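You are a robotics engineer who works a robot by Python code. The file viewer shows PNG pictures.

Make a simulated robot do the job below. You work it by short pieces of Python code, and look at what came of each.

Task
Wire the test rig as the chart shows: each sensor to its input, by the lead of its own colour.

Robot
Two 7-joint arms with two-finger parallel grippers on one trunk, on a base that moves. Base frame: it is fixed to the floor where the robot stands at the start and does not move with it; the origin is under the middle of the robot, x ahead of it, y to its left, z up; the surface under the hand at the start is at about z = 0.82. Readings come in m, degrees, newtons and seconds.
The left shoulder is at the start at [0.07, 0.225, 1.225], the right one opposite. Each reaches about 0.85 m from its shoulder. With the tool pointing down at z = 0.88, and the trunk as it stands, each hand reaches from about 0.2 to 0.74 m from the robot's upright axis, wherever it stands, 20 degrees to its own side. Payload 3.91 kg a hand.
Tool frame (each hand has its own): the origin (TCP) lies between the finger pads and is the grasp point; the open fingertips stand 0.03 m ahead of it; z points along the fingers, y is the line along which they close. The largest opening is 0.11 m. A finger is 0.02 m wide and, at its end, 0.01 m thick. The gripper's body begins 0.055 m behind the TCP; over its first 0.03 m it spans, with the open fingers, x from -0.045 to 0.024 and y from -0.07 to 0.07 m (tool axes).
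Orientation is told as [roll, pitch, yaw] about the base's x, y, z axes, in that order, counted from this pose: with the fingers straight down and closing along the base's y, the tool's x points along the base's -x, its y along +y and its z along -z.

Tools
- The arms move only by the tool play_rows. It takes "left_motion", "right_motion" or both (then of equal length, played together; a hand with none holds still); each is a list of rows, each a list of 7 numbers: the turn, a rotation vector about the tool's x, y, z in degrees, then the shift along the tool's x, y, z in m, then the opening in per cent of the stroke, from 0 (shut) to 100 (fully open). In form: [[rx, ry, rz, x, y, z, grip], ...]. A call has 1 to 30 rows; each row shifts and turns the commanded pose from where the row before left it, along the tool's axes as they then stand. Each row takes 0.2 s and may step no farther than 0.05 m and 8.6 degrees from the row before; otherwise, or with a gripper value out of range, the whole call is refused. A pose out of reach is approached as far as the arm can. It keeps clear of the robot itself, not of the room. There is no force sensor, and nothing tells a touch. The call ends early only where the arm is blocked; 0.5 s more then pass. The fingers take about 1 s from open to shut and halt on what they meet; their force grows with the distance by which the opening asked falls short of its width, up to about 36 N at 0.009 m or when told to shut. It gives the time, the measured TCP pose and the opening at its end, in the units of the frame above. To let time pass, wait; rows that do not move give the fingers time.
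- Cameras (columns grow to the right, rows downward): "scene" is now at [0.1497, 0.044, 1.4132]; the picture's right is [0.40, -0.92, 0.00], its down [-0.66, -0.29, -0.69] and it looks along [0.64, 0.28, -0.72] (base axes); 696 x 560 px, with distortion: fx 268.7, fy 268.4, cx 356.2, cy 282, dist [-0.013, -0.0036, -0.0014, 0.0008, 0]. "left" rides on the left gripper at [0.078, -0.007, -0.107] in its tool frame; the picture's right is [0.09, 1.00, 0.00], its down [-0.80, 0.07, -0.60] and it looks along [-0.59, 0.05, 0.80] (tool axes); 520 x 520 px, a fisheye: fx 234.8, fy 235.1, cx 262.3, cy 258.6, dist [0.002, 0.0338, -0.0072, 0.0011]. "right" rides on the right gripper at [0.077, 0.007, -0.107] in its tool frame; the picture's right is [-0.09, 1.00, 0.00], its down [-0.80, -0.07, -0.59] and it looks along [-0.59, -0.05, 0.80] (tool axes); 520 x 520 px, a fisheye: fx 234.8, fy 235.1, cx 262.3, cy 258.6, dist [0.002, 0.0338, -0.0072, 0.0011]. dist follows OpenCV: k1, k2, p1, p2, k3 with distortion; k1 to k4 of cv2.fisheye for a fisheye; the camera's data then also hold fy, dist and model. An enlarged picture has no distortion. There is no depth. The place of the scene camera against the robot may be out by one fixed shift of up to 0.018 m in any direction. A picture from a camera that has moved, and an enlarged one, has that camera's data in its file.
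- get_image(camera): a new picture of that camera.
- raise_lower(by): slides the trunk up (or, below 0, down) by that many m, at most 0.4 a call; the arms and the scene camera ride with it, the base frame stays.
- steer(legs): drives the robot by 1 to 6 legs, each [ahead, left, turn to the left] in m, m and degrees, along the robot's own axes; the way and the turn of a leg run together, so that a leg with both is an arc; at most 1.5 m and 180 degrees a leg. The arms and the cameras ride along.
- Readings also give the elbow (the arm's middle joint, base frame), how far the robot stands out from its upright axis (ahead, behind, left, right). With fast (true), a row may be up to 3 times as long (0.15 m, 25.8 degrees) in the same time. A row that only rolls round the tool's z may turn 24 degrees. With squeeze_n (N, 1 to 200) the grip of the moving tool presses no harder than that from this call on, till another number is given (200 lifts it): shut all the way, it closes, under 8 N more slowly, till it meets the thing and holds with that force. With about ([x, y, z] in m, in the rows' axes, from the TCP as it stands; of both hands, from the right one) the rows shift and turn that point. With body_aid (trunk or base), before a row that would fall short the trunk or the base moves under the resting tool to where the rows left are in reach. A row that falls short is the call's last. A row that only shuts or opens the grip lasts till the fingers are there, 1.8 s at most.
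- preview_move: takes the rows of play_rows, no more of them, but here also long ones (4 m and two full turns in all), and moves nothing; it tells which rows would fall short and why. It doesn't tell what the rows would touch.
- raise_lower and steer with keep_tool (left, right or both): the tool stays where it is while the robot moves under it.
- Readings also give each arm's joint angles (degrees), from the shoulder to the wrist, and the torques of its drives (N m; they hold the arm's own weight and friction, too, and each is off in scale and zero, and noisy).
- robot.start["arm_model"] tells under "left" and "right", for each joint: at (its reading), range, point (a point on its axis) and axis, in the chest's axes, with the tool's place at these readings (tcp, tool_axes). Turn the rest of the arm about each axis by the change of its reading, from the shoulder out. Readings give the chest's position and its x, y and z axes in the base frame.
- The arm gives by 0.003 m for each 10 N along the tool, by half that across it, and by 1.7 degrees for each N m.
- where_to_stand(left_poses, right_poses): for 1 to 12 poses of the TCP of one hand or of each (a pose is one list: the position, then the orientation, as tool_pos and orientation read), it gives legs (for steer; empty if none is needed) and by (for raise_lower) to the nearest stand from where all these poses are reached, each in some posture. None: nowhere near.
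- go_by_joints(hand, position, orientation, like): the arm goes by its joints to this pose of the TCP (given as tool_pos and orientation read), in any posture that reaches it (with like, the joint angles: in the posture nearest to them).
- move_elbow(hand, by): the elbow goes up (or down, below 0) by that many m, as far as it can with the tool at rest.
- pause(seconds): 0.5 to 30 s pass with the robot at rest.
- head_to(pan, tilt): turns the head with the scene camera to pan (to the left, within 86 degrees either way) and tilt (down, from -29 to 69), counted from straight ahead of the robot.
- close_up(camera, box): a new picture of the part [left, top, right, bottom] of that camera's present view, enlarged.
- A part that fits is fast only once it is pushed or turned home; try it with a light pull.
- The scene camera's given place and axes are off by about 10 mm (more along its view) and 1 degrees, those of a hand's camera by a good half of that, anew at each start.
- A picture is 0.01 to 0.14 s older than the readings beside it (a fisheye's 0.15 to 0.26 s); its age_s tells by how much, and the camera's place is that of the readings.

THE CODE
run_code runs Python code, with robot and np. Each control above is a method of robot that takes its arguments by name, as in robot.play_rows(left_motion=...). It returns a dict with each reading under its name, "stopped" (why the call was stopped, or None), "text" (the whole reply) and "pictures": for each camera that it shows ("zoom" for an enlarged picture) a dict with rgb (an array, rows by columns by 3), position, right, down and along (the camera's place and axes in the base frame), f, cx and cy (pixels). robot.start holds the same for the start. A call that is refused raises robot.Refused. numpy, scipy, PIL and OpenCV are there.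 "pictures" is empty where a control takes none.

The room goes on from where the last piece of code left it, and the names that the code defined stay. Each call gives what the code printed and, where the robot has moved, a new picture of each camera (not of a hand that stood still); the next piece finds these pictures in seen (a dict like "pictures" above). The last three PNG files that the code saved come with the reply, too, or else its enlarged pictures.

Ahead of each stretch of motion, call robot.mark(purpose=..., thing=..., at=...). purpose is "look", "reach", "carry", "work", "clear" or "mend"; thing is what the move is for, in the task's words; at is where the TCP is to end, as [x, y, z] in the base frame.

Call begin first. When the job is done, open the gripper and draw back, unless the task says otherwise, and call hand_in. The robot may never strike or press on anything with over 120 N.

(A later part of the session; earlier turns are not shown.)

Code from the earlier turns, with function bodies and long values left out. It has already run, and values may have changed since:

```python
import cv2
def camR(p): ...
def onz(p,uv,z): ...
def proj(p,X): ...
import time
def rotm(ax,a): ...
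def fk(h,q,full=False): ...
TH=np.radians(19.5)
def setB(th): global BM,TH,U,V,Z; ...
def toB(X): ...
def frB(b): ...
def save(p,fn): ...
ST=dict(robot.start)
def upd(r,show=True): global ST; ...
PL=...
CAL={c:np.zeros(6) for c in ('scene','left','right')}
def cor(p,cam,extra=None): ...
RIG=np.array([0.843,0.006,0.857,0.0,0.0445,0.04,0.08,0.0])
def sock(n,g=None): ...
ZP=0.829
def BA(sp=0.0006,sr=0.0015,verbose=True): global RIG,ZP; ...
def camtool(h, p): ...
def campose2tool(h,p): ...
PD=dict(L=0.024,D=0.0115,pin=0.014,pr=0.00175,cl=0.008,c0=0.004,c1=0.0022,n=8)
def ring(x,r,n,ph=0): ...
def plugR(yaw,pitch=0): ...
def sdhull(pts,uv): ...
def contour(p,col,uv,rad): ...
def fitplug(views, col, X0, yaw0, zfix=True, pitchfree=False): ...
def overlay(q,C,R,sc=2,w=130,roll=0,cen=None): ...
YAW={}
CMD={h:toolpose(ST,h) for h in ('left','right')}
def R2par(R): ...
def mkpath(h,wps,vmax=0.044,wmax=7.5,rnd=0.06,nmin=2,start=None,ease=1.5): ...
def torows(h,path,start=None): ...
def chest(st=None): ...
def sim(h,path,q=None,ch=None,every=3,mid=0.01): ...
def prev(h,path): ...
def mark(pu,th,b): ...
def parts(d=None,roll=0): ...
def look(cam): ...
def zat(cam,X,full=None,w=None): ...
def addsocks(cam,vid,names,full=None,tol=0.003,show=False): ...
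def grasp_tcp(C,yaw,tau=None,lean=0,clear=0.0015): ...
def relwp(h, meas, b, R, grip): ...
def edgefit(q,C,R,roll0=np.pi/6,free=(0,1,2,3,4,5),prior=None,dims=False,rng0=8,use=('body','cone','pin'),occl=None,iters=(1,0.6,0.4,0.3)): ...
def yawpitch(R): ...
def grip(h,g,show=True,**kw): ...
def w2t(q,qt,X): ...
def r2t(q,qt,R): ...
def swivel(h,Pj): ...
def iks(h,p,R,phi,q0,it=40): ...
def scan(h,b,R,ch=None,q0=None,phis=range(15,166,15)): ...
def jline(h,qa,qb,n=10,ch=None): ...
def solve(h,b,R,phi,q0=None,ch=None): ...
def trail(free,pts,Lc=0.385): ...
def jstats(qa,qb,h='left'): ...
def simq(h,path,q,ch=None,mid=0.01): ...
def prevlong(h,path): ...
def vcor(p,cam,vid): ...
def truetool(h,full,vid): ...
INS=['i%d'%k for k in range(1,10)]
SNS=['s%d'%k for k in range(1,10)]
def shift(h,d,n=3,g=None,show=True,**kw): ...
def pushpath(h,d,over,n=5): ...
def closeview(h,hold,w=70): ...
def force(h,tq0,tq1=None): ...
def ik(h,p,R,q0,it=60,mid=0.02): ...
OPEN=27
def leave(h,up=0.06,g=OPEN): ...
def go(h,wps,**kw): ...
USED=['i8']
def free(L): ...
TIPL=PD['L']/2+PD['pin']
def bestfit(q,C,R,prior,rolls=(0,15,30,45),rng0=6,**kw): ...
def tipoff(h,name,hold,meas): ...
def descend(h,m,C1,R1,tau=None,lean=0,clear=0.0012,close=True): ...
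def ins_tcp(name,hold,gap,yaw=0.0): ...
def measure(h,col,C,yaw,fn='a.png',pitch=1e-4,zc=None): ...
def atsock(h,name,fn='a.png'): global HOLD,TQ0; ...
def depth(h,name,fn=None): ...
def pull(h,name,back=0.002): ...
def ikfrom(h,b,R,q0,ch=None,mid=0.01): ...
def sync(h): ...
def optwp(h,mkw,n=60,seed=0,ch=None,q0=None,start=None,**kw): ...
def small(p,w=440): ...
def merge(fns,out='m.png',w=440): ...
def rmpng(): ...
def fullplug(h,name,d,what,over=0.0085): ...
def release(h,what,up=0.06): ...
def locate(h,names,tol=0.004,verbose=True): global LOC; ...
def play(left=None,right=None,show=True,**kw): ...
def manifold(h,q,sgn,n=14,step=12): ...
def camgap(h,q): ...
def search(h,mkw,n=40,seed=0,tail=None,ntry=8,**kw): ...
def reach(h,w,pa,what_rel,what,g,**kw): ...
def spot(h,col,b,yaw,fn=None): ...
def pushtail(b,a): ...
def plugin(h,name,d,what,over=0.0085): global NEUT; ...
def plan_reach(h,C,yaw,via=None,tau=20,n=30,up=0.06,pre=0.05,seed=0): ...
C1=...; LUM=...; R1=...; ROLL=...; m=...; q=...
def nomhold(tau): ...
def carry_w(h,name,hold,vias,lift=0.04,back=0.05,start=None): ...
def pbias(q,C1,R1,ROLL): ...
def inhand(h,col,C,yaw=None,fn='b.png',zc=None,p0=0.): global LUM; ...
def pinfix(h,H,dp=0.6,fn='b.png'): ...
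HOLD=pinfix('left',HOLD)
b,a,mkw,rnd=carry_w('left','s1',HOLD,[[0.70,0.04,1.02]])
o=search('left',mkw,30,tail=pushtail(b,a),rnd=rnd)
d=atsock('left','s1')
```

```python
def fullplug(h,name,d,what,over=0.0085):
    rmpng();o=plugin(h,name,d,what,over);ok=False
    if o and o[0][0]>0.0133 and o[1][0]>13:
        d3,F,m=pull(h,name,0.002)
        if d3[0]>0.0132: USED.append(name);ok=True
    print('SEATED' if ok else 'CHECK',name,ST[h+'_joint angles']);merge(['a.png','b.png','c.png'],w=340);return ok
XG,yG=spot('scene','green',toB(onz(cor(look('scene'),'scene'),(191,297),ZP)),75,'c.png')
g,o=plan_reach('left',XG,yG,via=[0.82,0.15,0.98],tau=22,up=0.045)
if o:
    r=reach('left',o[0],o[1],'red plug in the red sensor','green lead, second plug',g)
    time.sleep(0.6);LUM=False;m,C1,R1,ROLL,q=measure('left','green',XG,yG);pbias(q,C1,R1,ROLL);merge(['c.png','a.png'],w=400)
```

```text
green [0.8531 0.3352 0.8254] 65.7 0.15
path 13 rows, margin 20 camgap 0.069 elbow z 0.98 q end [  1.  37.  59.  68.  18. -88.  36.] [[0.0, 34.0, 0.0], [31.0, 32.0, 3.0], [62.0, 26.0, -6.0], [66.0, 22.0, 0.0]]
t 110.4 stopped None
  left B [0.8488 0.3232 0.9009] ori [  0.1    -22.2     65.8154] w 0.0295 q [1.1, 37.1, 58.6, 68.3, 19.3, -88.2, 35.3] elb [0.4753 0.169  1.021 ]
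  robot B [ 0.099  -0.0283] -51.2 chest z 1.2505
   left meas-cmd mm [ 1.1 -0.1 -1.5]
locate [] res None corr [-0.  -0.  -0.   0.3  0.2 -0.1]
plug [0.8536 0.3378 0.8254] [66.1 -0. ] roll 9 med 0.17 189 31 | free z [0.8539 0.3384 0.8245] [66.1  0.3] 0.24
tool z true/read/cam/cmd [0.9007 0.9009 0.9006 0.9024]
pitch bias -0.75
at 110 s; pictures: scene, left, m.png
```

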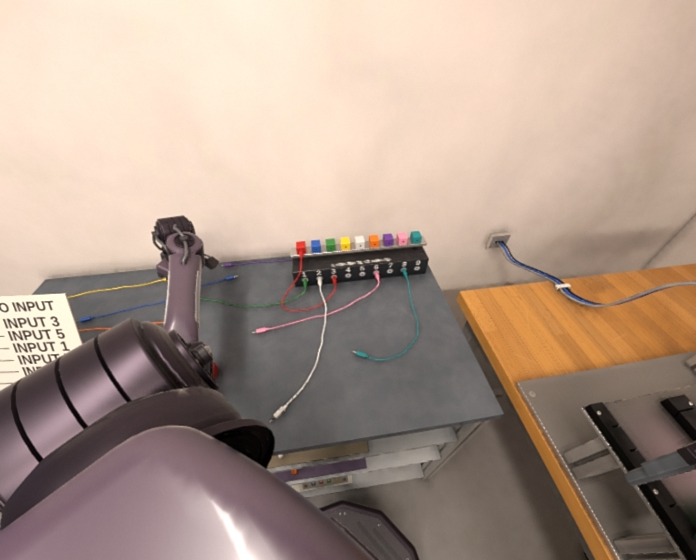

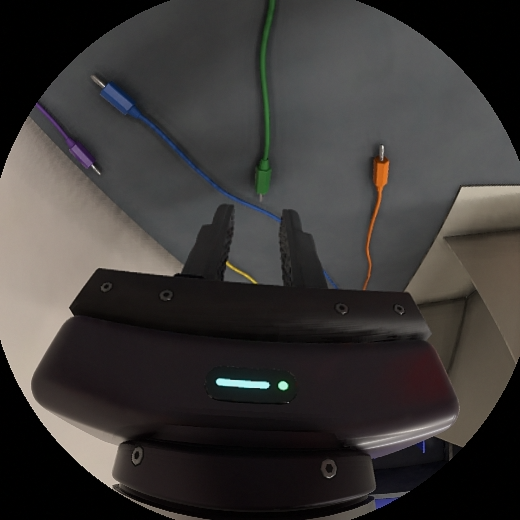

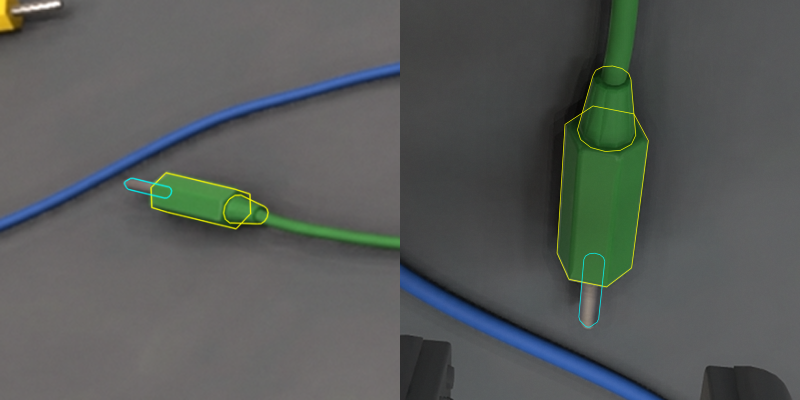

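```python
def pick_carry(h,col,name,vias,what,tau=22,dp=0.5,lift=0.04,n=30,**kw):
    global HOLD,d,b,a
    descend(h,m,C1,R1,tau=tau)
    w_=ST[h+'_grip_width'];assert 0.0098<w_<0.0118,w_
    HOLD=inhand(h,col,C1,**kw);HOLD=pinfix(h,HOLD,dp)
    assert abs(HOLD[0][2]-0.0303)<0.0025 and abs(HOLD[0][0]+0.003)<0.004
    return carry(h,name,vias,what,lift,n)
def carry(h,name,vias,what,lift=0.04,n=30,seed=0,back=0.05):
    global d,b,a
    b,a,mkw,rnd=carry_w(h,name,HOLD,vias,lift,back);o=search(h,mkw,n,seed,tail=pushtail(b,a),rnd=rnd)
    if o:
        mark('carry',what,b)
        play(**{h:o[1]});d=atsock(h,name);merge(['b.png','a.png'],w=450);return True
pick_carry('left','green','s3',[[0.72,0.02,1.02]],'green lead, plug to the green sensor',tau=23)
```

```text
t 112.5 stopped None
  left B [0.8486 0.3255 0.8511] ori [  0.1    -22.7     65.6154] w 0.0105 q [2.4, 35.0, 58.4, 62.7, 19.0, -80.6, 35.9] elb [0.4734 0.1582 1.0155]
  robot B [ 0.099  -0.0283] -51.2 chest z 1.2505
   left meas-cmd mm [ 1.8 -0.1 -2.7]
locate [] res None corr [-0.  -0.  -0.  -0.  -0.   0.4]
plug [0.8536 0.3363 0.8262] [65.6  3.7] roll 22 med 0.43 160 17 tool z [0.8513 0.8511 0.8516 0.8538]
hold [-0.0016 -0.0001  0.028 ] [-0.9454 -0.0034  0.326 ] tip [-0.0259 -0.0002  0.0363]
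tip [-0.0259 -0.0002  0.0363] -> [-0.0258  0.      0.036 ] 1.14 15
path 17 rows, margin 17 camgap 0.065 elbow z 0.98 q end [ 23.  20.  21.  86.   9. -98.  16.] [[66.0, 26.0, -3.0], [31.0, 47.0, -17.0], [0.0, 28.0, 5.0], [0.0, 19.0, -0.0]]
t 116.4 stopped None
  left B [ 0.8449 -0.1073  0.955 ] ori [  0.2    -18.4     -0.0846] w 0.0105 q [22.6, 20.3, 21.8, 86.8, 8.9, -98.7, 15.6] elb [0.4792 0.0318 0.9981]
  robot B [ 0.099  -0.0283] -51.2 chest z 1.2497
   left meas-cmd mm [-0.1  0.3 -2.2]
locate ['i4', 'i5', 'i7', 's2', 's3', 's4', 's5', 's6', 's7', 's8'] res [0.1 0.2 0.3 0.2 0.3 0.3 0.1 0.1 0.3 0.3] corr [-0.3 -0.7 -1.1  0.9 -0.1 -0.1]
in-hand tip change mm [-0.35 -0.01  0.12] 0.92 22
s3 tip-socket mm [-6.68 -0.47 -2.71] axis yaw,pitch [-0.09 -0.13] meas-cmd [ 0.4 -0.4 -2.6]
at 117 s; pictures: scene, left, m.png
```

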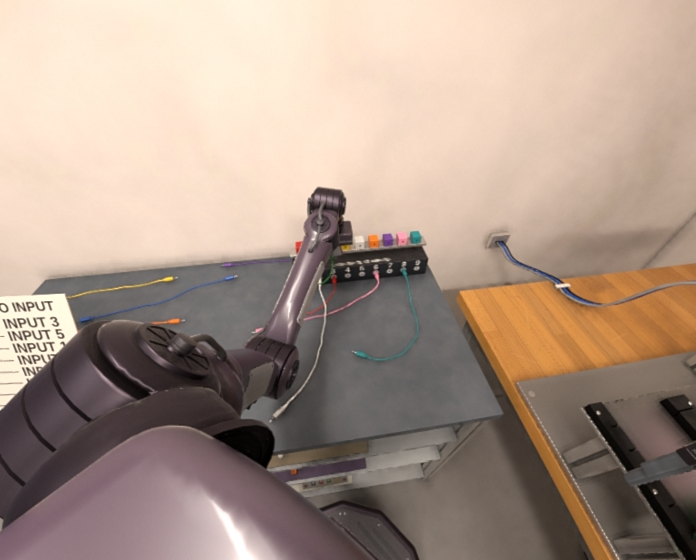

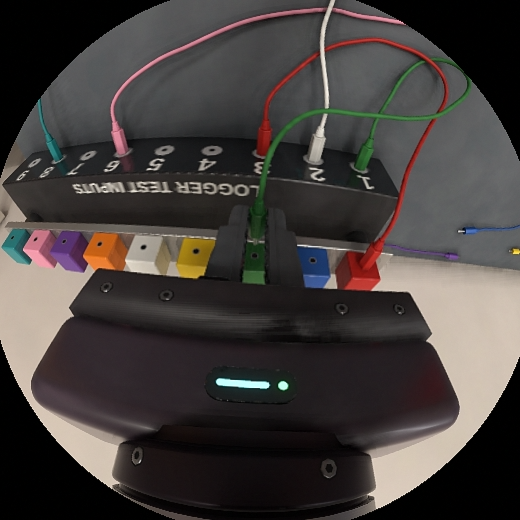

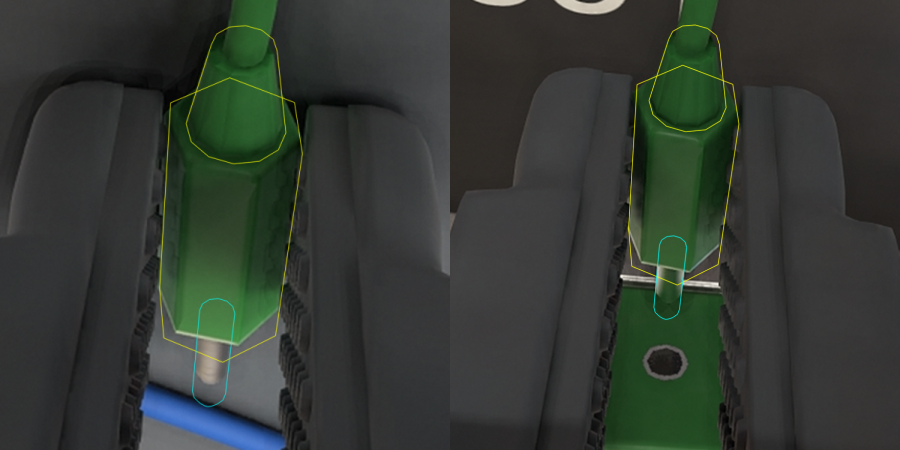

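```python
def holdfit(h,tau,dz,fn='b.png',x0=-0.003,show=True):
    """plug in hand: gripped level, its axis dz below the TCP, with the tool tilted by tau"""
    t=np.radians(tau);dn=np.array([np.sin(t),0,np.cos(t)]);ax=np.array([-np.cos(t),0,np.sin(t)]);Rl=np.array([ax,np.cross(-dn,ax),-dn]).T
    z=closeview(h,(np.array([x0,0,0.03]),Rl));qt=camtool(h,z);out=[]
    Ct=np.array([x0,-0.0001,(dz-x0*dn[0])/dn[2]])
    for s_,pt in ((-0.002,0),(0.002,0),(0,0),(0,2.5)):
        for r0 in (5,21,39,53):
            o=edgefit(qt,Ct+ax*s_,Rl@rotm([0,1,0],-np.radians(pt)),np.radians(r0),prior=[.003,.001,1e-6,.12,.03,.02],rng0=6,iters=(1,0.6,0.35))
            pts=o[3]['pts'];dd=np.min([sdhull(proj(qt,o[0]+v@o[1].T),pts) for v in parts(roll=o[2]).values()],0)
            out.append(((abs(dd)<0.9).sum(),o))
    out.sort(key=lambda x:-x[0]);C2,R2,ro,inf=out[0][1]
    for it in range(2):
        pt=np.arcsin(-R2[:,0]@dn);zt=dz-0.012*abs(np.sin(pt));dr=C2-qt['position'];C2=qt['position']+dr*(zt-qt['position']@dn)/(dr@dn)
        C2,R2,ro,inf=edgefit(qt,C2,R2,ro,prior=[.002,.001,1e-6,.1,.03,.02],rng0=3.5,iters=(1,0.7))
    print('holdfit',[x[0] for x in out[:5]],'centre',C2,'pitch',round(np.degrees(np.arcsin(-R2[:,0]@dn)),1),'roll',round(np.degrees(ro)),'tip',C2+R2[:,0]*TIPL,round(inf['med'],2),inf['npin'])
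    save(small(overlay(qt,C2,R2,3,170,ro),600),fn);return (C2,R2,ro)
H1=holdfit('left',22.7,0.8513-ZP)
HOLD=pinfix('left',H1,0.4,'c.png');d=atsock('left','s3');merge(['b.png','c.png','a.png'],w=450)
```

```text
holdfit [np.int64(108), np.int64(103), np.int64(102), np.int64(101), np.int64(100)] centre [-0.002   0.0001  0.0281] pitch 3.4 roll 36 tip [-0.0262  0.0002  0.0366] 0.65 23
tip [-0.0262  0.0002  0.0366] -> [-0.0258  0.0002  0.0363] 0.59 24
locate ['i4', 'i5', 'i7', 's2', 's3', 's4', 's5', 's6', 's7', 's8'] res [0.1 0.2 0.3 0.2 0.3 0.3 0.1 0.1 0.3 0.3] corr [-0.3 -0.7 -1.1  0.9 -0.1 -0.1]
in-hand tip change mm [-0.31  0.04  0.11] 0.68 25
s3 tip-socket mm [-6.55 -0.3  -2.95] axis yaw,pitch [ 0.44 -0.52] meas-cmd [ 0.4 -0.4 -2.6]
at 117 s; pictures: m.png
```

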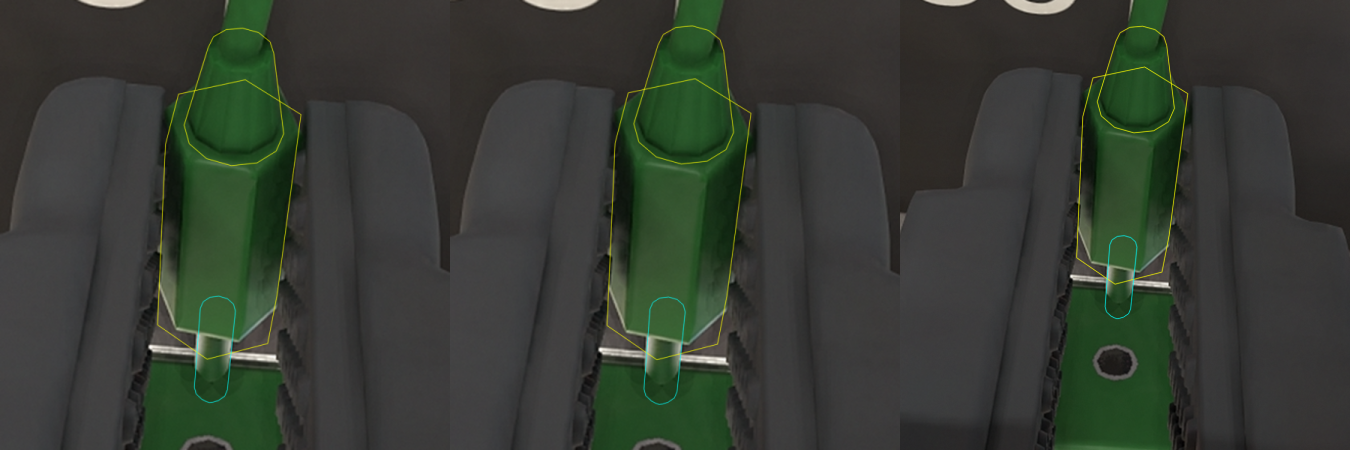

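```python
def gridfit(qt,Ct,Rl,srange=(-0.006,0.005),prange=(-3,5.01),lift=True):
    lab=np.log(cv2.GaussianBlur(qt['rgb'].astype(np.float32),(0,0),1.1)+12);gx=np.gradient(lab,axis=1);gy=np.gradient(lab,axis=0)
    Rc=camR(qt);o=qt['position'];Hh,W=lab.shape[:2];L=PD['L']/2;r=PD['D']/2/np.cos(np.pi/6);best=[]
    ss=np.arange(srange[0],srange[1],0.0002)
    def pr(X): c=(X-o)@Rc;return np.stack([qt['f']*c[...,0]/c[...,2]+qt['cx'],qt['f']*c[...,1]/c[...,2]+qt['cy']],-1)
    for pt in np.arange(prange[0],prange[1],0.5):
        R=Rl@rotm([0,1,0],-np.radians(pt));C0=Ct+Rl[:,2]*0.012*abs(np.sin(np.radians(pt)))*lift
        vd=R.T@(C0-o);vd/=np.linalg.norm(vd);up=np.array([1,0,0.])-vd*vd[0];up/=np.linalg.norm(up);sd=np.cross(vd,up)
        fixed=[]
        for t in np.linspace(-1.3,1.3,12):   # round pin tip
            c0=np.array([TIPL-0.0017,0,0]);fixed.append((c0+0.0016*(up*np.cos(t)+sd*np.sin(t)),-up*np.sin(t)+sd*np.cos(t),2.0))
        for sg in (-1,1):
            for x in np.linspace(TIPL-0.005,TIPL-0.002,4): fixed.append((np.array([x,sg*PD['pr'],0]),np.array([1.,0,0]),1.0))
            for f_ in np.linspace(0.1,0.9,6): fixed.append((np.array([-L-PD['cl']*f_,sg*(PD['c0']+(PD['c1']-PD['c0'])*f_),0]),np.array([-PD['cl'],sg*(PD['c1']-PD['c0']),0]),0.7))
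        for t in np.linspace(-1.0,1.0,10): fixed.append((np.array([-L-PD['cl'],0.0019*np.sin(t),0.0019*np.cos(t)]),np.array([0,np.cos(t),-np.sin(t)]),0.7))
        for ro in np.radians(np.arange(0,60,4)):
            pts=list(fixed);Vx=ring(0,r,6,ro)
            for i in range(6):
                a_,b_=Vx[i],Vx[(i+1)%6];nrm=(a_+b_)/np.linalg.norm(a_+b_)
                for f_ in np.linspace(0.08,0.92,8):
                    X=a_+(b_-a_)*f_
                    if nrm[2]>0.3 and abs(X[1])<0.005: pts.append((X+[L,0,0],b_-a_,1.5));pts.append((X+[-L+0.0003,0,0],b_-a_,0.5))
            X=np.array([p[0] for p in pts])@R.T+C0;Tn=np.array([p[1]/np.linalg.norm(p[1]) for p in pts])@R.T;wt=np.array([p[2] for p in pts])
            XX=X[None]+ss[:,None,None]*Rl[:,0];u=pr(XX);t_=pr(XX+1e-4*Tn)-u;t_/=np.linalg.norm(t_,axis=-1,keepdims=True)
            xi=np.clip(np.round(u[...,0]).astype(int),0,W-1);yi=np.clip(np.round(u[...,1]).astype(int),0,Hh-1)
            gn=gx[yi,xi]*t_[...,1:2]-gy[yi,xi]*t_[...,0:1];gt=gx[yi,xi]*t_[...,0:1]+gy[yi,xi]*t_[...,1:2]
            sc=(np.clip(np.linalg.norm(gn,axis=-1)-np.linalg.norm(gt,axis=-1),0,0.07)*wt).sum(1)/wt.sum()-0.0004*abs(pt-0.5)
            k=sc.argmax();best.append((sc[k],ss[k],pt,ro,C0+ss[k]*Rl[:,0],R))
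    best.sort(key=lambda x:-x[0]);return best
def holdfit(h,tau,dz,fn='b.png',x0=-0.003):
    t=np.radians(tau);dn=np.array([np.sin(t),0,np.cos(t)]);ax=np.array([-np.cos(t),0,np.sin(t)]);Rl=np.array([ax,np.cross(-dn,ax),-dn]).T
    z=closeview(h,(np.array([x0,0,0.03]),Rl));qt=camtool(h,z)
    Ct=np.array([x0,-0.0001,(dz-x0*dn[0])/dn[2]])
    bs=gridfit(qt,Ct,Rl);print('grid',[(round(b_[0]*1000),round(b_[1]*1000,1),b_[2],round(np.degrees(b_[3]))) for b_ in bs[:4]])
    _,_,pt,ro,C2,R2=bs[0]
    C2,R2,ro,inf=edgefit(qt,C2,R2,ro,prior=[.0003,.0005,1e-6,.03,1e-4,.01],rng0=2.5,iters=(1,1))
    print('hold centre',C2,'pitch',pt,'roll',round(np.degrees(ro)),'tip',C2+R2[:,0]*TIPL,round(inf['med'],2),inf['npin'])
    save(small(overlay(qt,C2,R2,3,170,ro),600),fn);return (C2,R2,ro)
HOLD=holdfit('left',22.7,0.8513-ZP);d=atsock('left','s3');merge(['b.png','a.png'],w=550)
```

```text
grid [(47, np.float64(-2.8), np.float64(-0.5), 8), (47, np.float64(-3.4), np.float64(0.5), 8), (46, np.float64(-3.0), np.float64(0.0), 8), (46, np.float64(-2.8), np.float64(-0.5), 4)]
hold centre [-0.0004 -0.0001  0.0281] pitch -0.5 roll 9 tip [-0.024  -0.0001  0.0382] 0.78 17
locate ['i4', 'i5', 'i7', 's2', 's3', 's4', 's5', 's6', 's7', 's8'] res [0.1 0.2 0.3 0.2 0.3 0.3 0.1 0.1 0.3 0.3] corr [-0.3 -0.7 -1.1  0.9 -0.1 -0.1]
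in-hand tip change mm [-0.08  0.04  0.03] 0.96 15
s3 tip-socket mm [-7.69 -0.53 -5.4 ] axis yaw,pitch [ 0.3 -4.8] meas-cmd [ 0.4 -0.4 -2.6]
at 117 s; pictures: m.png
```

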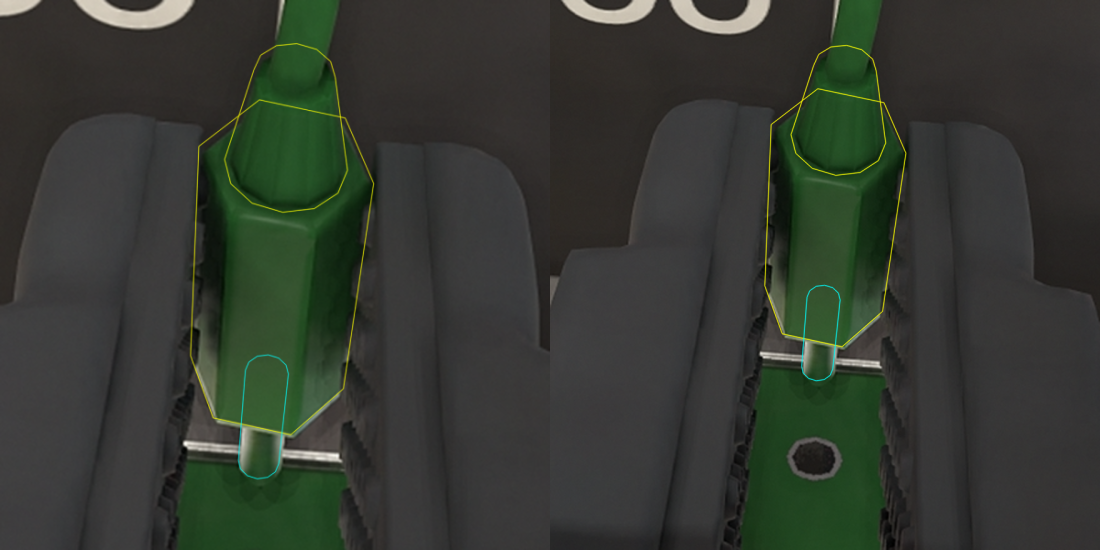

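```python
def holdfit(h,tau,dz,fn='b.png',x0=-0.003,p0=0.,**kw):
    t=np.radians(tau-p0);t0=np.radians(tau);dn=np.array([np.sin(t0),0,np.cos(t0)]);ax=np.array([-np.cos(t),0,np.sin(t)]);up=-np.array([np.sin(t),0,np.cos(t)]);Rl=np.array([ax,np.cross(up,ax),up]).T
    z=closeview(h,(np.array([x0,0,0.03]),Rl));qt=camtool(h,z)
    Ct=np.array([x0,-0.0001,(dz-x0*dn[0])/dn[2]])
    bs=gridfit(qt,Ct,Rl,**kw);print('grid',[(round(b_[0]*1000),round(float(b_[1])*1000,1),float(b_[2]),round(np.degrees(b_[3]))) for b_ in bs[:4]])
    top=[b_ for b_ in bs if b_[0]>bs[0][0]-0.002];pt=np.mean([b_[2] for b_ in top]);C2=np.mean([b_[4] for b_ in top],0);R2=Rl@rotm([0,1,0],-np.radians(pt));ro=bs[0][3]
    C2,R2,ro,inf=edgefit(qt,C2,R2,ro,prior=[.0003,.0005,1e-6,.03,1e-4,.01],rng0=2.5,iters=(1,1))
    print('hold centre',C2,'pitch',round(pt,1),'roll',round(np.degrees(ro)),'tip',C2+R2[:,0]*TIPL,round(inf['med'],2),inf['npin'])
    save(small(overlay(qt,C2,R2,3,170,ro),600),fn);return (C2,R2,ro)
def realign(h,name,gap=0.006):
    global d
    m_=locate(h,free(INS)+free(SNS),verbose=False);b_,R_=ins_tcp(name,HOLD,gap);w_=relwp(h,m_,b_,R_,0)
    play(**{h:mkpath(h,[w_],nmin=3)},show=False);d=atsock(h,name)
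HOLD=holdfit('left',22.7,0.8513-ZP);realign('left','s3');merge(['a.png'],w=450)
```

```text
grid [(48, -2.8, -0.5, 8), (48, -3.4, 0.5, 8), (47, -2.8, -0.5, 4), (46, -3.0, 0.0, 8)]
hold centre [-0.0001 -0.0001  0.028 ] pitch 0.2 roll 9 tip [-0.0239 -0.      0.0378] 0.67 18
locate ['i4', 'i5', 'i7', 's2', 's3', 's4', 's5', 's6', 's7', 's8'] res [0.3 0.1 0.2 0.5 0.8 0.2 0.2 0.3 0.2 0.1] corr [-0.2 -0.4  0.  -0.1  0.8 -0.5]
in-hand tip change mm [-0.88  0.14  0.37] 0.85 21
s3 tip-socket mm [-5.9  -0.14  0.89] axis yaw,pitch [ 0.36 -0.15] meas-cmd [ 0.5 -0.5 -1.6]
at 118 s; pictures: scene, left, b.png, m.png
```

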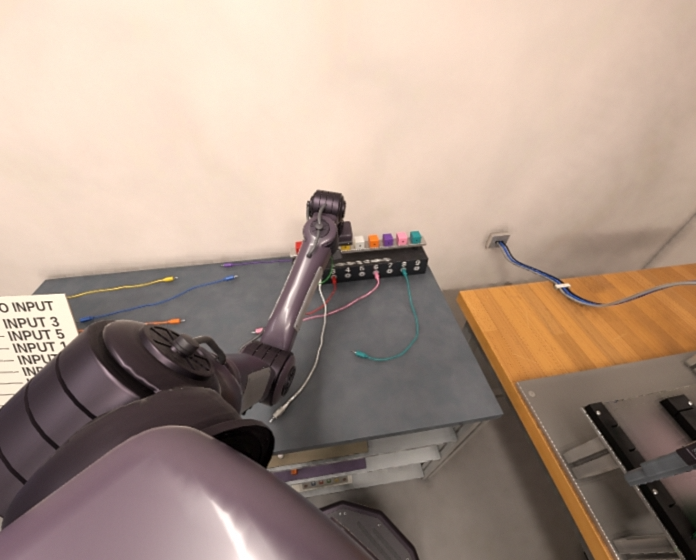

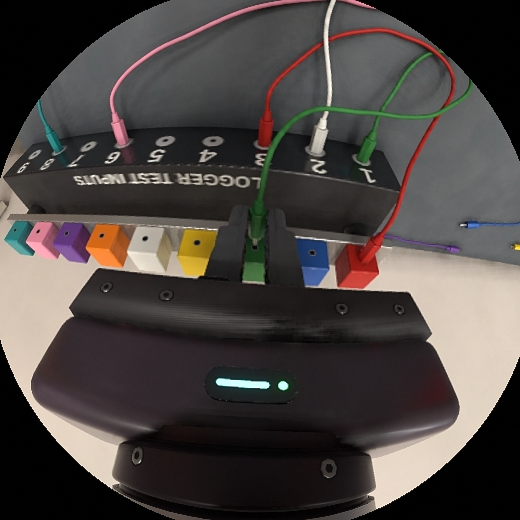

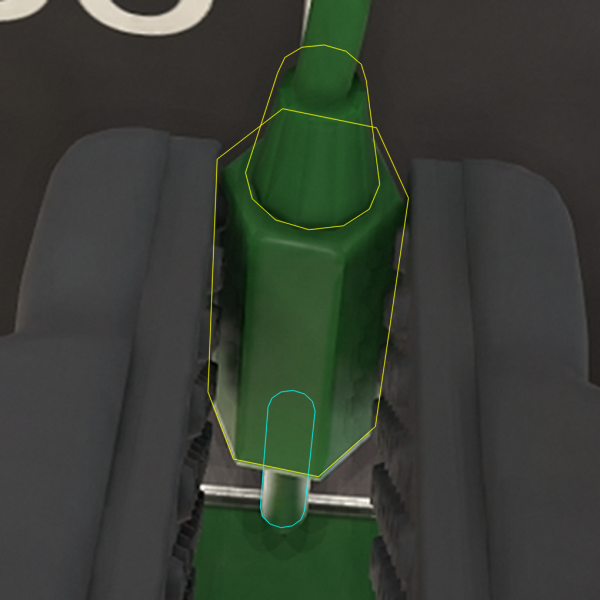

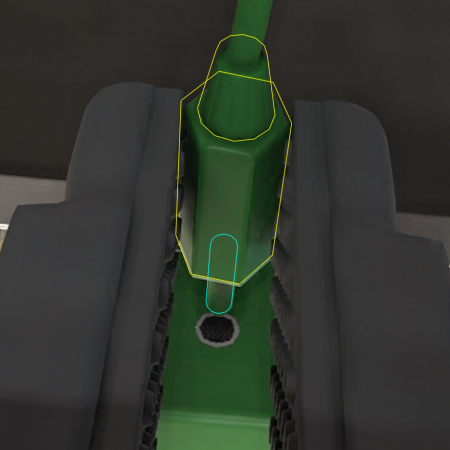

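```python
fullplug('left','s3',d,'green plug into the green sensor')
```

```text
s3 tip-socket mm [ 3.29 -0.17  0.91] axis yaw,pitch [ 0.45 -0.25] meas-cmd [-1.6 -0.8 -0.7]
   F [ 2.7 -2.1 -1. ] n 9
s3 tip-socket mm [12.43 -0.08  0.71] axis yaw,pitch [ 0.45 -1.15] meas-cmd [-9.  -0.9 -0.3]
   F [18.  -3.5 -0.2] n 9
CHECK s3 [24.8, 21.6, 21.4, 82.7, 8.6, -94.6, 15.5]
at 120 s; pictures: scene, right, left, m.png
```

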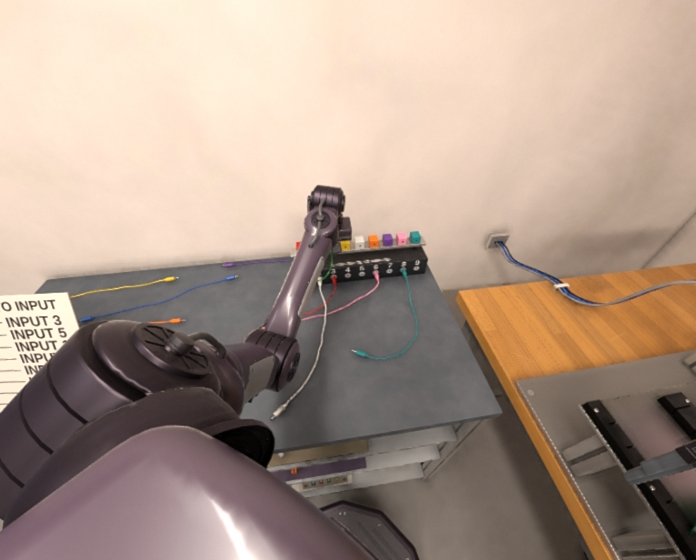

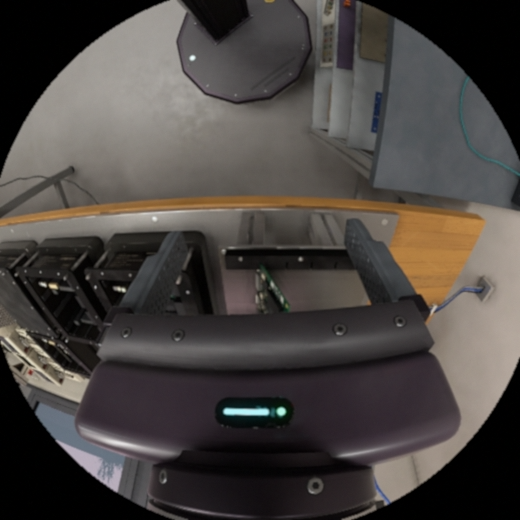

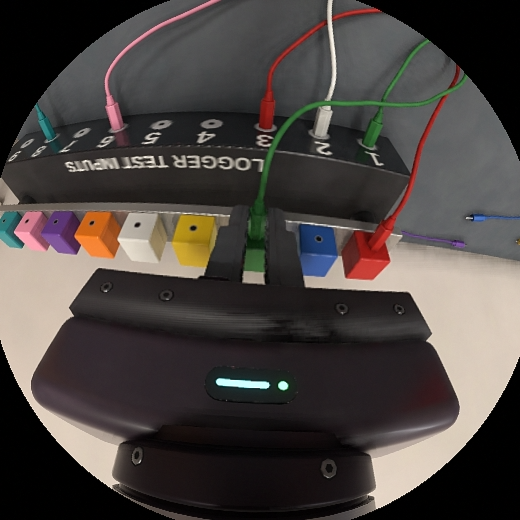

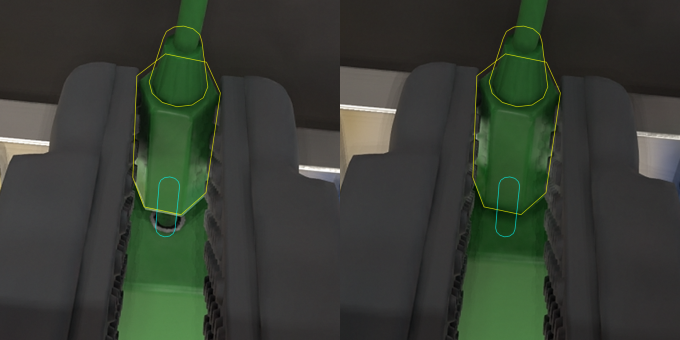

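```python
def eqdepth(h,d,m):
    tip=HOLD[0]+HOLD[1][:,0]*TIPL;v=toB(m[1]@(tip-camtool(h,LOC['full'])['position']));e=d[0]-d[2]*v[0]/v[2];print('   depth with the pin on the axis',round(e*1000,2));return e
d2,F,m=depth('left','s3');eqdepth('left',d2,m)
r=shift('left',[0.0015,0,0],1,show=False);d2,F,m=depth('left','s3');eqdepth('left',d2,m)
d3,F,m=pull('left','s3',0.003);eqdepth('left',d3,m);merge(['c.png'],w=450)
```

```text
s3 tip-socket mm [12.43 -0.08  0.71] axis yaw,pitch [ 0.45 -1.15] meas-cmd [-9.  -0.9 -0.3]
   F [18.  -3.5 -0.2] n 9
   depth with the pin on the axis 13.43
s3 tip-socket mm [12.56 -0.06  0.47] axis yaw,pitch [ 0.51 -1.6 ] meas-cmd [-10.1  -1.   -0.3]
   F [23.6 -3.9 -0.3] n 9
   depth with the pin on the axis 13.21
s3 tip-socket mm [12.74 -0.03  0.27] axis yaw,pitch [ 0.41 -0.52] meas-cmd [ 2.6 -0.7 -1.1]
   F [-2.4 -0.1  0. ] n 9
   depth with the pin on the axis 13.13
at 121 s; pictures: scene, right, m.png
```

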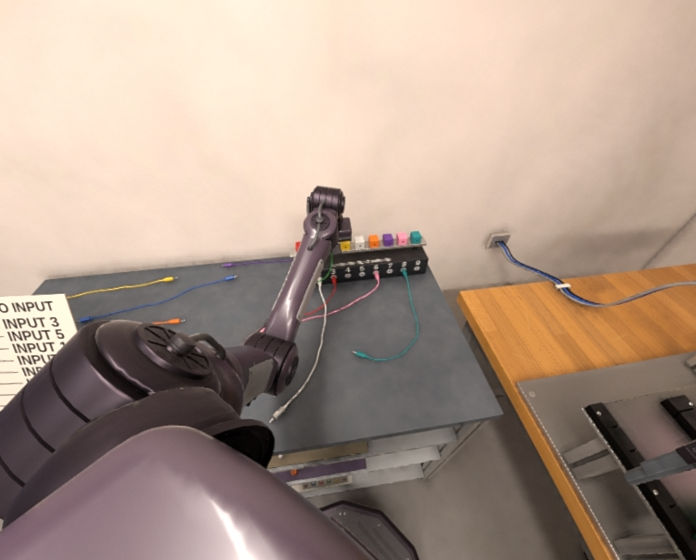

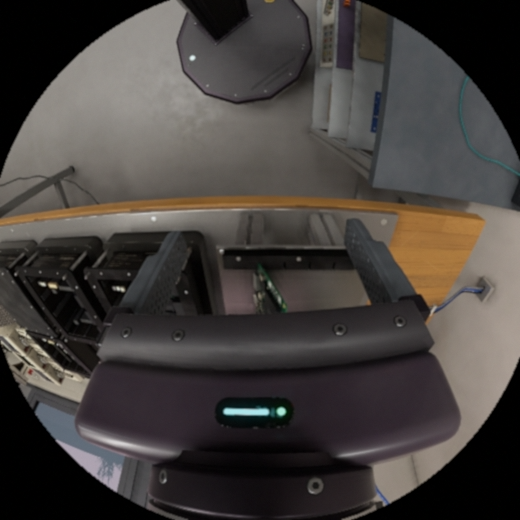

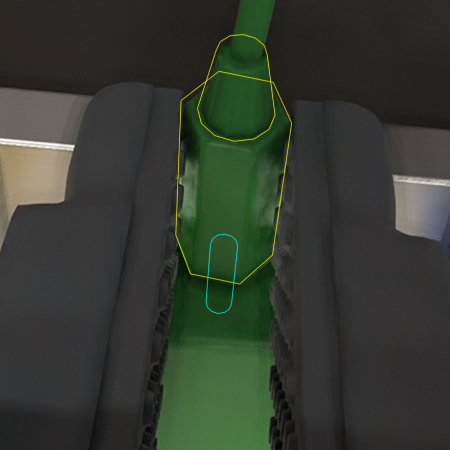

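```python
USED.append('s3')
def step(dv,du=0.0):
    psi=np.radians(ST['robot x, y, heading'][2])-TH
    r=upd(robot.steer(legs=[[float(du*np.cos(psi)+dv*np.sin(psi)),float(-du*np.sin(psi)+dv*np.cos(psi)),0.0]]));sync('left');sync('right');return r
b0=toB(CMD['left'][0]);XB=frB(PL['blueR']+[ZP]);g,R=grasp_tcp(XB,YAW['blueR'],20)
w=[(b0+[-0.008,0,0.035],(0,30,0),OPEN),(b0+[-0.03,0.01,0.055],(0,38,0),OPEN)]
pa=mkpath('left',w,rnd=0.015);t=prevlong('left',pa);print(t)
if 'every row' in t:
    release('left','green plug in the green sensor');play(left=[(p,R_,float(OPEN)) for p,R_,_ in pa])
    time.sleep(0.5);m=locate('left',free(INS)+free(SNS))
    def seatview(h,name,col,fn):
        C_=sock(name)-U*PD['L']/2;z=zat(h,C_,LOC['full']);q_=cor(z,h,CAL[h]+LOC['x'])
        save(overlay(q_,C_,plugR(RIG[3]),2,130,0.5),fn)
    seatview('left','s3','green','a.png');seatview('left','s1','red','b.png');merge(['a.png','b.png'],w=450)
    mark('reach','blue lead, first plug',g)
    r=step(0.15)
```

```text
every row is in reach
t 123.8 stopped None
  left B [ 0.8321 -0.098   1.0133] ori [  0.     -37.6     -0.5846] w 0.0296 q [10.7, 24.7, 18.0, 104.9, 12.5, -90.6, 20.4] elb [0.4607 0.0874 0.9894]
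  robot B [ 0.0975 -0.0246] -51.3 chest z 1.2503
   left meas-cmd mm [ 0.3 -1.3 -0.5]
locate ['i4', 'i5', 'i7', 's2', 's4', 's5', 's6', 's7', 's8', 's9'] res [0.1 0.4 0.4 0.1 0.1 0.1 0.2 0.3 0.1 0.2] corr [-0.7  0.2 -0.   1.   0.3  0. ]
t 125.7 stopped None
  left B [0.8305 0.0569 1.0119] ori [  0.1    -38.      -0.3846] w 0.0296 q [10.5, 24.8, 17.8, 104.9, 12.6, -90.1, 20.6] elb [0.4553 0.2428 0.9881]
  robot B [0.0953 0.1279] -50.9 chest z 1.2493
at 126 s; pictures: scene, right, left, m.png
```

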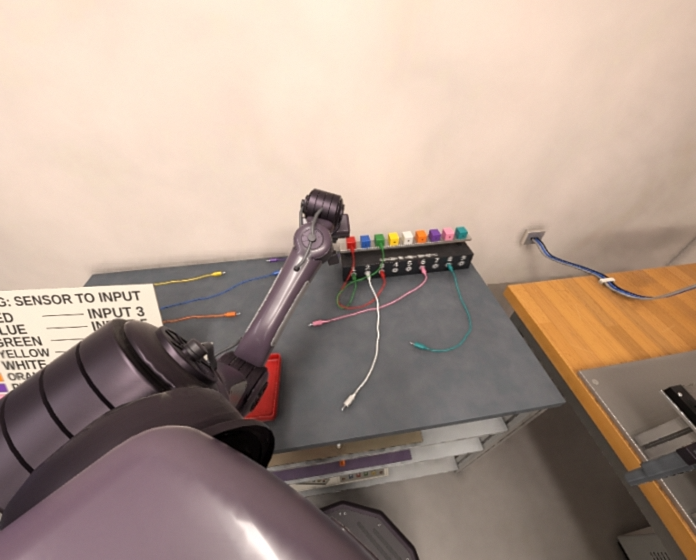

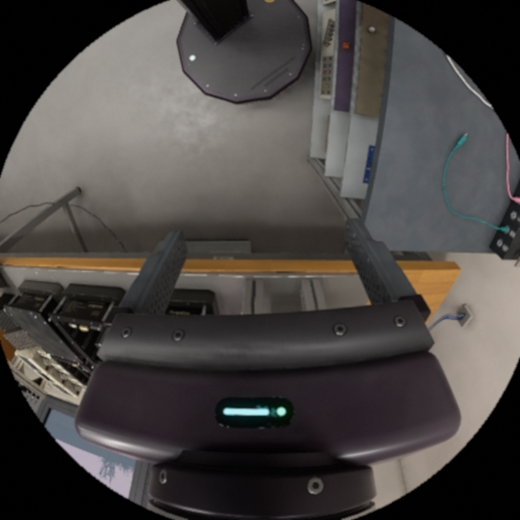

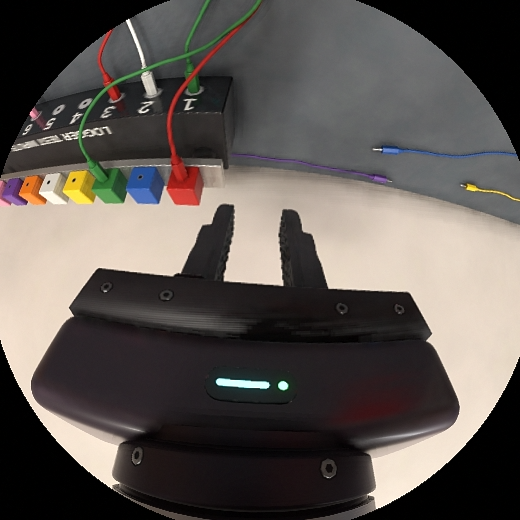

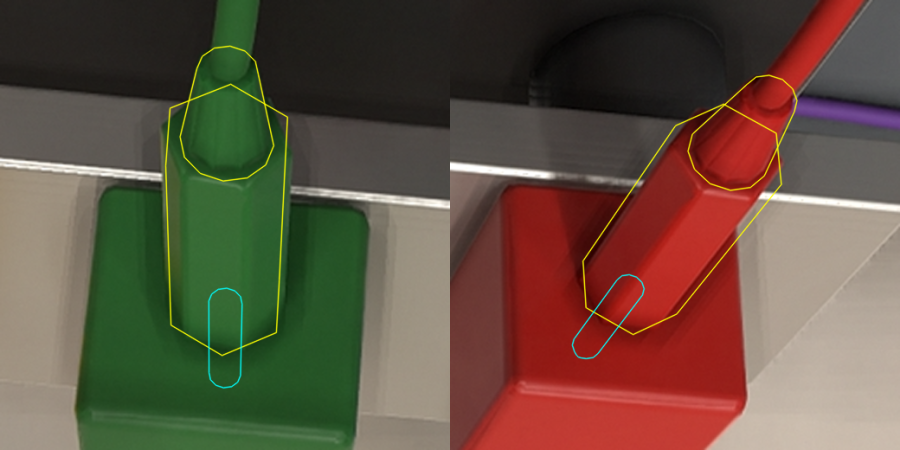

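```python
from scipy.spatial import cKDTree
pts=[[0.465+0.16*t,v,0.82+0.275*t] for t in np.linspace(0,1,16) for v in np.arange(0.38,0.82,0.02)]+[[u_,v,z_] for v in np.arange(0.38,0.82,0.02) for u_,z_ in ((0.665,0.82),(0.65,0.87),(0.63,0.92),(0.61,0.97))]
CHART=cKDTree(np.array(pts))
GP=np.array([[x,y,z] for x in (-0.024,0.024) for y in (-0.06,0,0.06) for z in (-0.055,-0.10)]+[[-0.045,y,z] for y in (-0.03,0.03) for z in (-0.06,-0.12)]+[[x,y,0.03] for x in (-.01,.01) for y in (-.025,.025)]+[[0.10,y,z] for y in(-0.025,0.015) for z in (-0.10,-0.125)])
def roomgap(h,q,ch=None):
    c_,Rc=ch or chest();p,R,Pj,A=fk(h,q,True);t=np.linspace(0,1,8)[:,None]
    arm=toB(c_+np.r_[Pj[1]*(1-t)+Pj[3]*t,Pj[3]*(1-t)+Pj[4]*t,Pj[5:7]]@Rc.T);gp=toB(c_+(p+GP@R.T)@Rc.T)
    return min(CHART.query(arm)[0].min()-0.058,CHART.query(gp)[0].min()-0.005),min(1.025-gp[:,0].max(),1.025-0.05-arm[:,0].max())
def search(h,mkw,n=40,seed=0,tail=None,ntry=8,minwall=0.01,**kw):
    rg=np.random.default_rng(seed);out=[];q0=np.array(ST[h+'_joint angles']);rej=[]
    for i in range(n):
        w=mkw(rg);pa=mkpath(h,w,**kw);pt=pa+(mkpath(h,tail,start=pa[-1][:2],vmax=0.025,ease=0) if tail else [])
        q,e,mg,ez,Q=simq(h,pt,q0);cg=min(camgap(h,x) for x in Q);rm=np.min([roomgap(h,x) for x in Q],0)
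        if e<0.001 and ez>0.93 and Q[:,1].min()>-5 and rm[0]>0.025 and rm[1]>minwall: out.append((min(mg,15)+min(0,cg-0.075)*1000+min(0,rm[0]-0.05)*300-0.5*len(pa)-0.15*abs(np.diff(Q,axis=0)).max()-0.05*sum(abs(x[1][1]-20)+abs(x[1][2]) for x in w),w,pa,pt,Q,mg,cg,ez,rm))
        else: rej.append((round(e,3),round(ez,2),round(Q[:,1].min()),rm.round(3).tolist()))
    out.sort(key=lambda x:-x[0])
    for s_,w,pa,pt,Q,mg,cg,ez,rm in out[:ntry]:
        t=prevlong(h,pt)
        if 'every row' in t:
            print('path',len(pa),'rows, margin',round(mg),'camgap',round(cg,3),'elbow z',round(ez,2),'chart,wall',rm.round(3),'q end',Q[len(pa)-1].round(),[np.round(x[1]).tolist() for x in w]);return w,pa,Q
        print('  no:',round(cg,3),t[:110])
    print('NO PATH',len(out),rej[:5]);return None
def pick_carry(h,col,name,vias,what,tau=22,lift=0.04,n=30,go_on=True,lean=0):
    global HOLD,GRASP
    descend(h,m,C1,R1,tau=tau,lean=lean)
    w_=ST[h+'_grip_width'];assert 0.0098<w_<0.0118,w_
    time.sleep(0.6);mm=locate(h,free(INS)+free(SNS));GRASP=(R2par(mm[1])[1],mm[0][2]-ZP)
    print('tool z true/read/cam/cmd',np.round([mm[0][2],ST[h+'_tool_pos'][2],campose2tool(h,LOC['full'])[0][2],CMD[h][0][2]],4))
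    HOLD=holdfit(h,*GRASP)
    assert abs(HOLD[0][2]-0.03)<0.003 and abs(HOLD[0][0]+0.003)<0.004
    if go_on: return carry(h,name,vias,what,lift,n)
GB=0.0025
a=(YAW['blueR'],20,0);g,R=grasp_tcp(XB,a[0],20)
def mkw(rg): return [(g+[-0.03,-0.04,0.10]+rg.uniform(-.015,.015,3),(rg.uniform(-65,-40),rg.uniform(20,35),rg.uniform(0,18)),OPEN),(g+[0,0,0.05],a,OPEN)]
o=search('left',mkw,20,tail=[(g,a,OPEN)],rnd=0.04)
if o:
    r=play(left=o[1]);time.sleep(0.6);LUM=False;m,C1,R1,ROLL,q=measure('left','blue',XB,a[0]);merge(['a.png'],w=400)
```

```text
path 13 rows, margin 18 camgap 0.075 elbow z 0.97 chart,wall [0.064 0.053] q end [ 37.  37.  68.  45. -32. -94. -62.] [[-42.0, 32.0, 0.0], [-74.0, 20.0, 0.0]]
t 128.7 stopped None
  left B [0.9131 0.2419 0.9013] ori [ -0.1    -19.9    -73.9846] w 0.0296 q [36.9, 35.8, 68.8, 47.9, -32.2, -95.5, -62.1] elb [0.5544 0.2169 1.0683]
  robot B [0.0953 0.1279] -50.9 chest z 1.2503
   left meas-cmd mm [-0.5  0.2 -1.2]
locate [] res None corr [-0.  -0.  -0.   0.2 -0.4 -0.9]
plug [0.9196 0.231  0.8254] [-74.7  -0. ] roll 39 med 0.28 197 33 | free z [0.9204 0.2286 0.8221] [-74.7   1.5] 0.24
tool z true/read/cam/cmd [0.9012 0.9013 0.901  0.9025]
at 129 s; pictures: scene, left, m.png
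```

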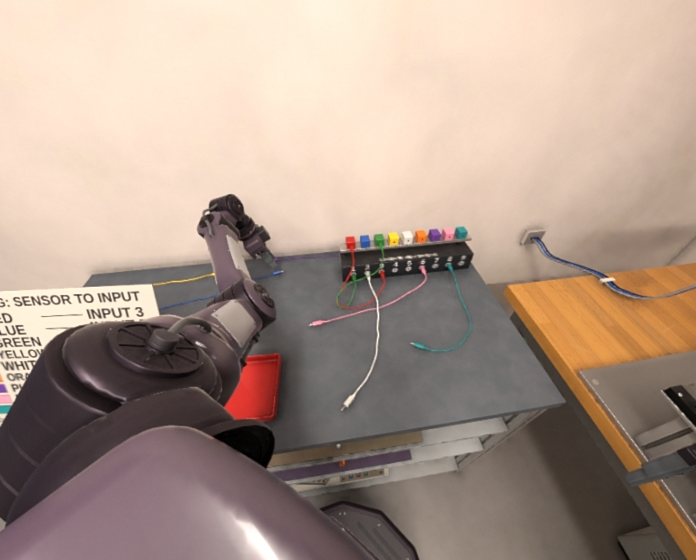

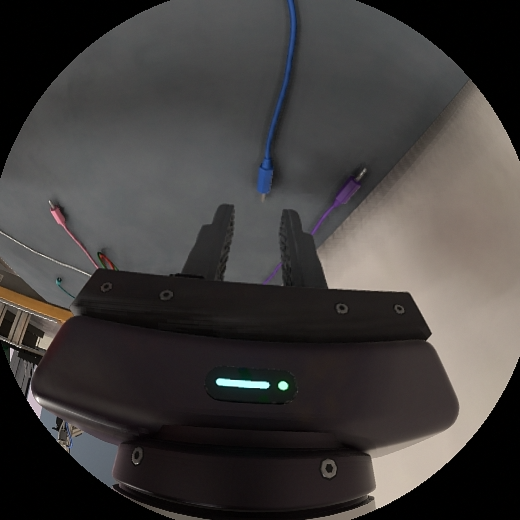

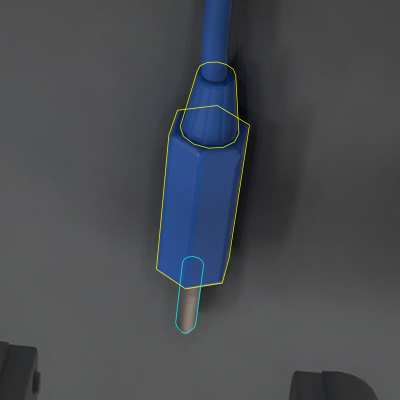

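```python
pick_carry('left','blue','i5',None,None,tau=20,go_on=False)
c=toB(CMD['left'][0])
for vias in ([[0.78,0.10,1.0],[0.69,-0.12,0.98]],[[0.80,0.10,1.02],[0.72,-0.14,0.98]]):
    P_=[c,c+[0,0,.04]]+vias+[[0.75,-0.197,0.89],[0.82,-0.197,0.877]]
    print([trail([0.83,0.62],P_[:k],0.39)[0].tolist() for k in range(2,7)])
```

```text
t 131.8 stopped None
  left B [0.9151 0.2425 0.8529] ori [  0.1    -20.1    -75.0846] w 0.0105 q [34.1, 38.5, 67.1, 38.3, -30.3, -86.3, -64.8] elb [0.5545 0.2359 1.0684]
  robot B [0.0953 0.1279] -50.9 chest z 1.2503
   left meas-cmd mm [-1.5 -1.5 -0.6]
locate [] res None corr [-0.  -0.  -0.  -0.1 -0.1 -0.5]
tool z true/read/cam/cmd [0.8527 0.8529 0.8525 0.8535]
grid [(47, 0.2, 0.5, 36), (47, 0.2, 0.5, 40), (47, 0.4, -0.5, 40), (46, -1.4, 2.0, 40)]
hold centre [-0.0028 -0.0001  0.0299] pitch 0.6 roll 37 tip [-0.027  -0.0003  0.0385] 0.81 24
[[0.83, 0.62], [0.83, 0.458], [0.783, 0.237], [0.776, 0.19], [0.776, 0.19]]
[[0.83, 0.62], [0.834, 0.451], [0.796, 0.221], [0.791, 0.189], [0.791, 0.189]]
at 132 s; pictures: scene, left, b.png
```

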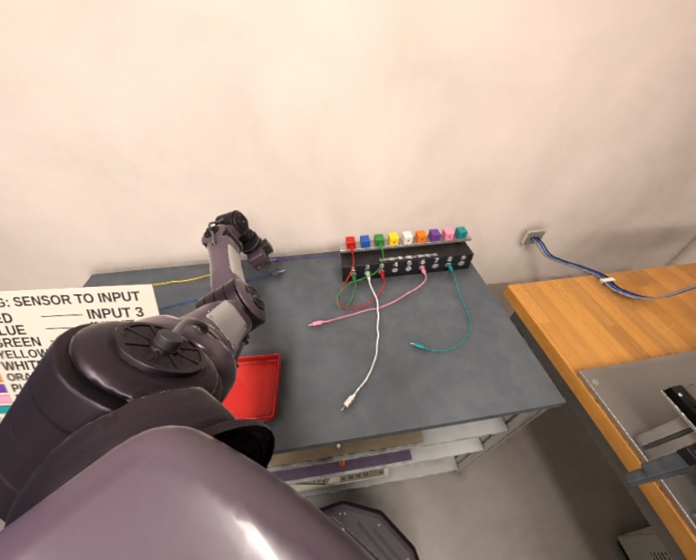

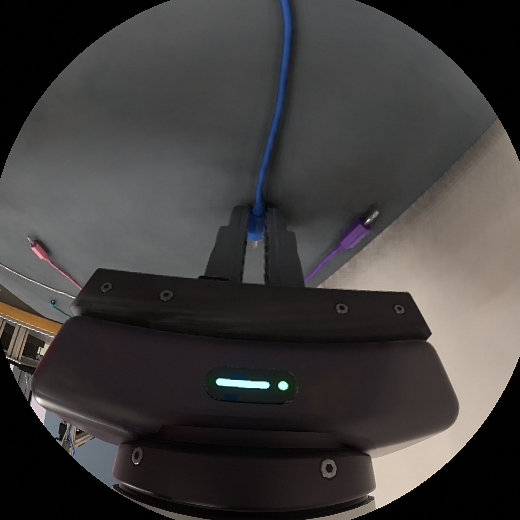

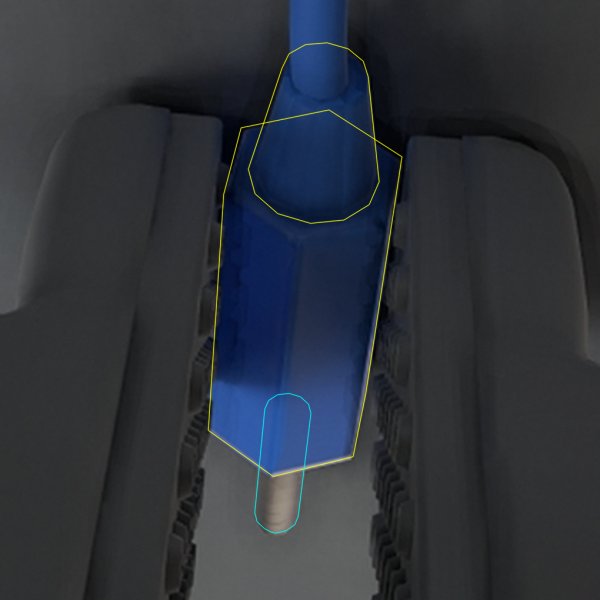

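```python
carry('left','i5',[[0.78,0.10,1.0],[0.69,-0.12,0.98]],'blue lead, plug to input 5')
```

```text
path 19 rows, margin 15 camgap 0.062 elbow z 0.96 chart,wall [0.063 0.05 ] q end [ 47.  13. -10.  46.  -4. -80.  55.] [[-75.0, 26.0, 1.0], [-43.0, 28.0, 8.0], [-30.0, 37.0, 14.0], [1.0, 26.0, -0.0], [1.0, 20.0, 0.0]]
t 137.1 stopped None
  left B [ 0.8025 -0.1988  0.876 ] ori [  0.1    -19.7      0.3154] w 0.0105 q [45.4, 10.4, -8.9, 48.2, 10.8, -80.2, 41.1] elb [0.496  0.0697 1.058 ]
  robot B [0.0953 0.1279] -50.9 chest z 1.2506
   left meas-cmd mm [-0.2 -1.2 -0.5]
locate ['i4', 'i5', 'i7', 'i9'] res [0.  0.3 0.1 0.3] corr [-0.  -0.3  0.8 -0.8 -0.  -0.9]
in-hand tip change mm [-0.46 -0.15  0.16] 0.7 21
i5 tip-socket mm [-7.5  -2.37 -0.11] axis yaw,pitch [0.   0.03] meas-cmd [-0.5 -2.3 -0.1]
at 137 s; pictures: scene, left, m.png
```

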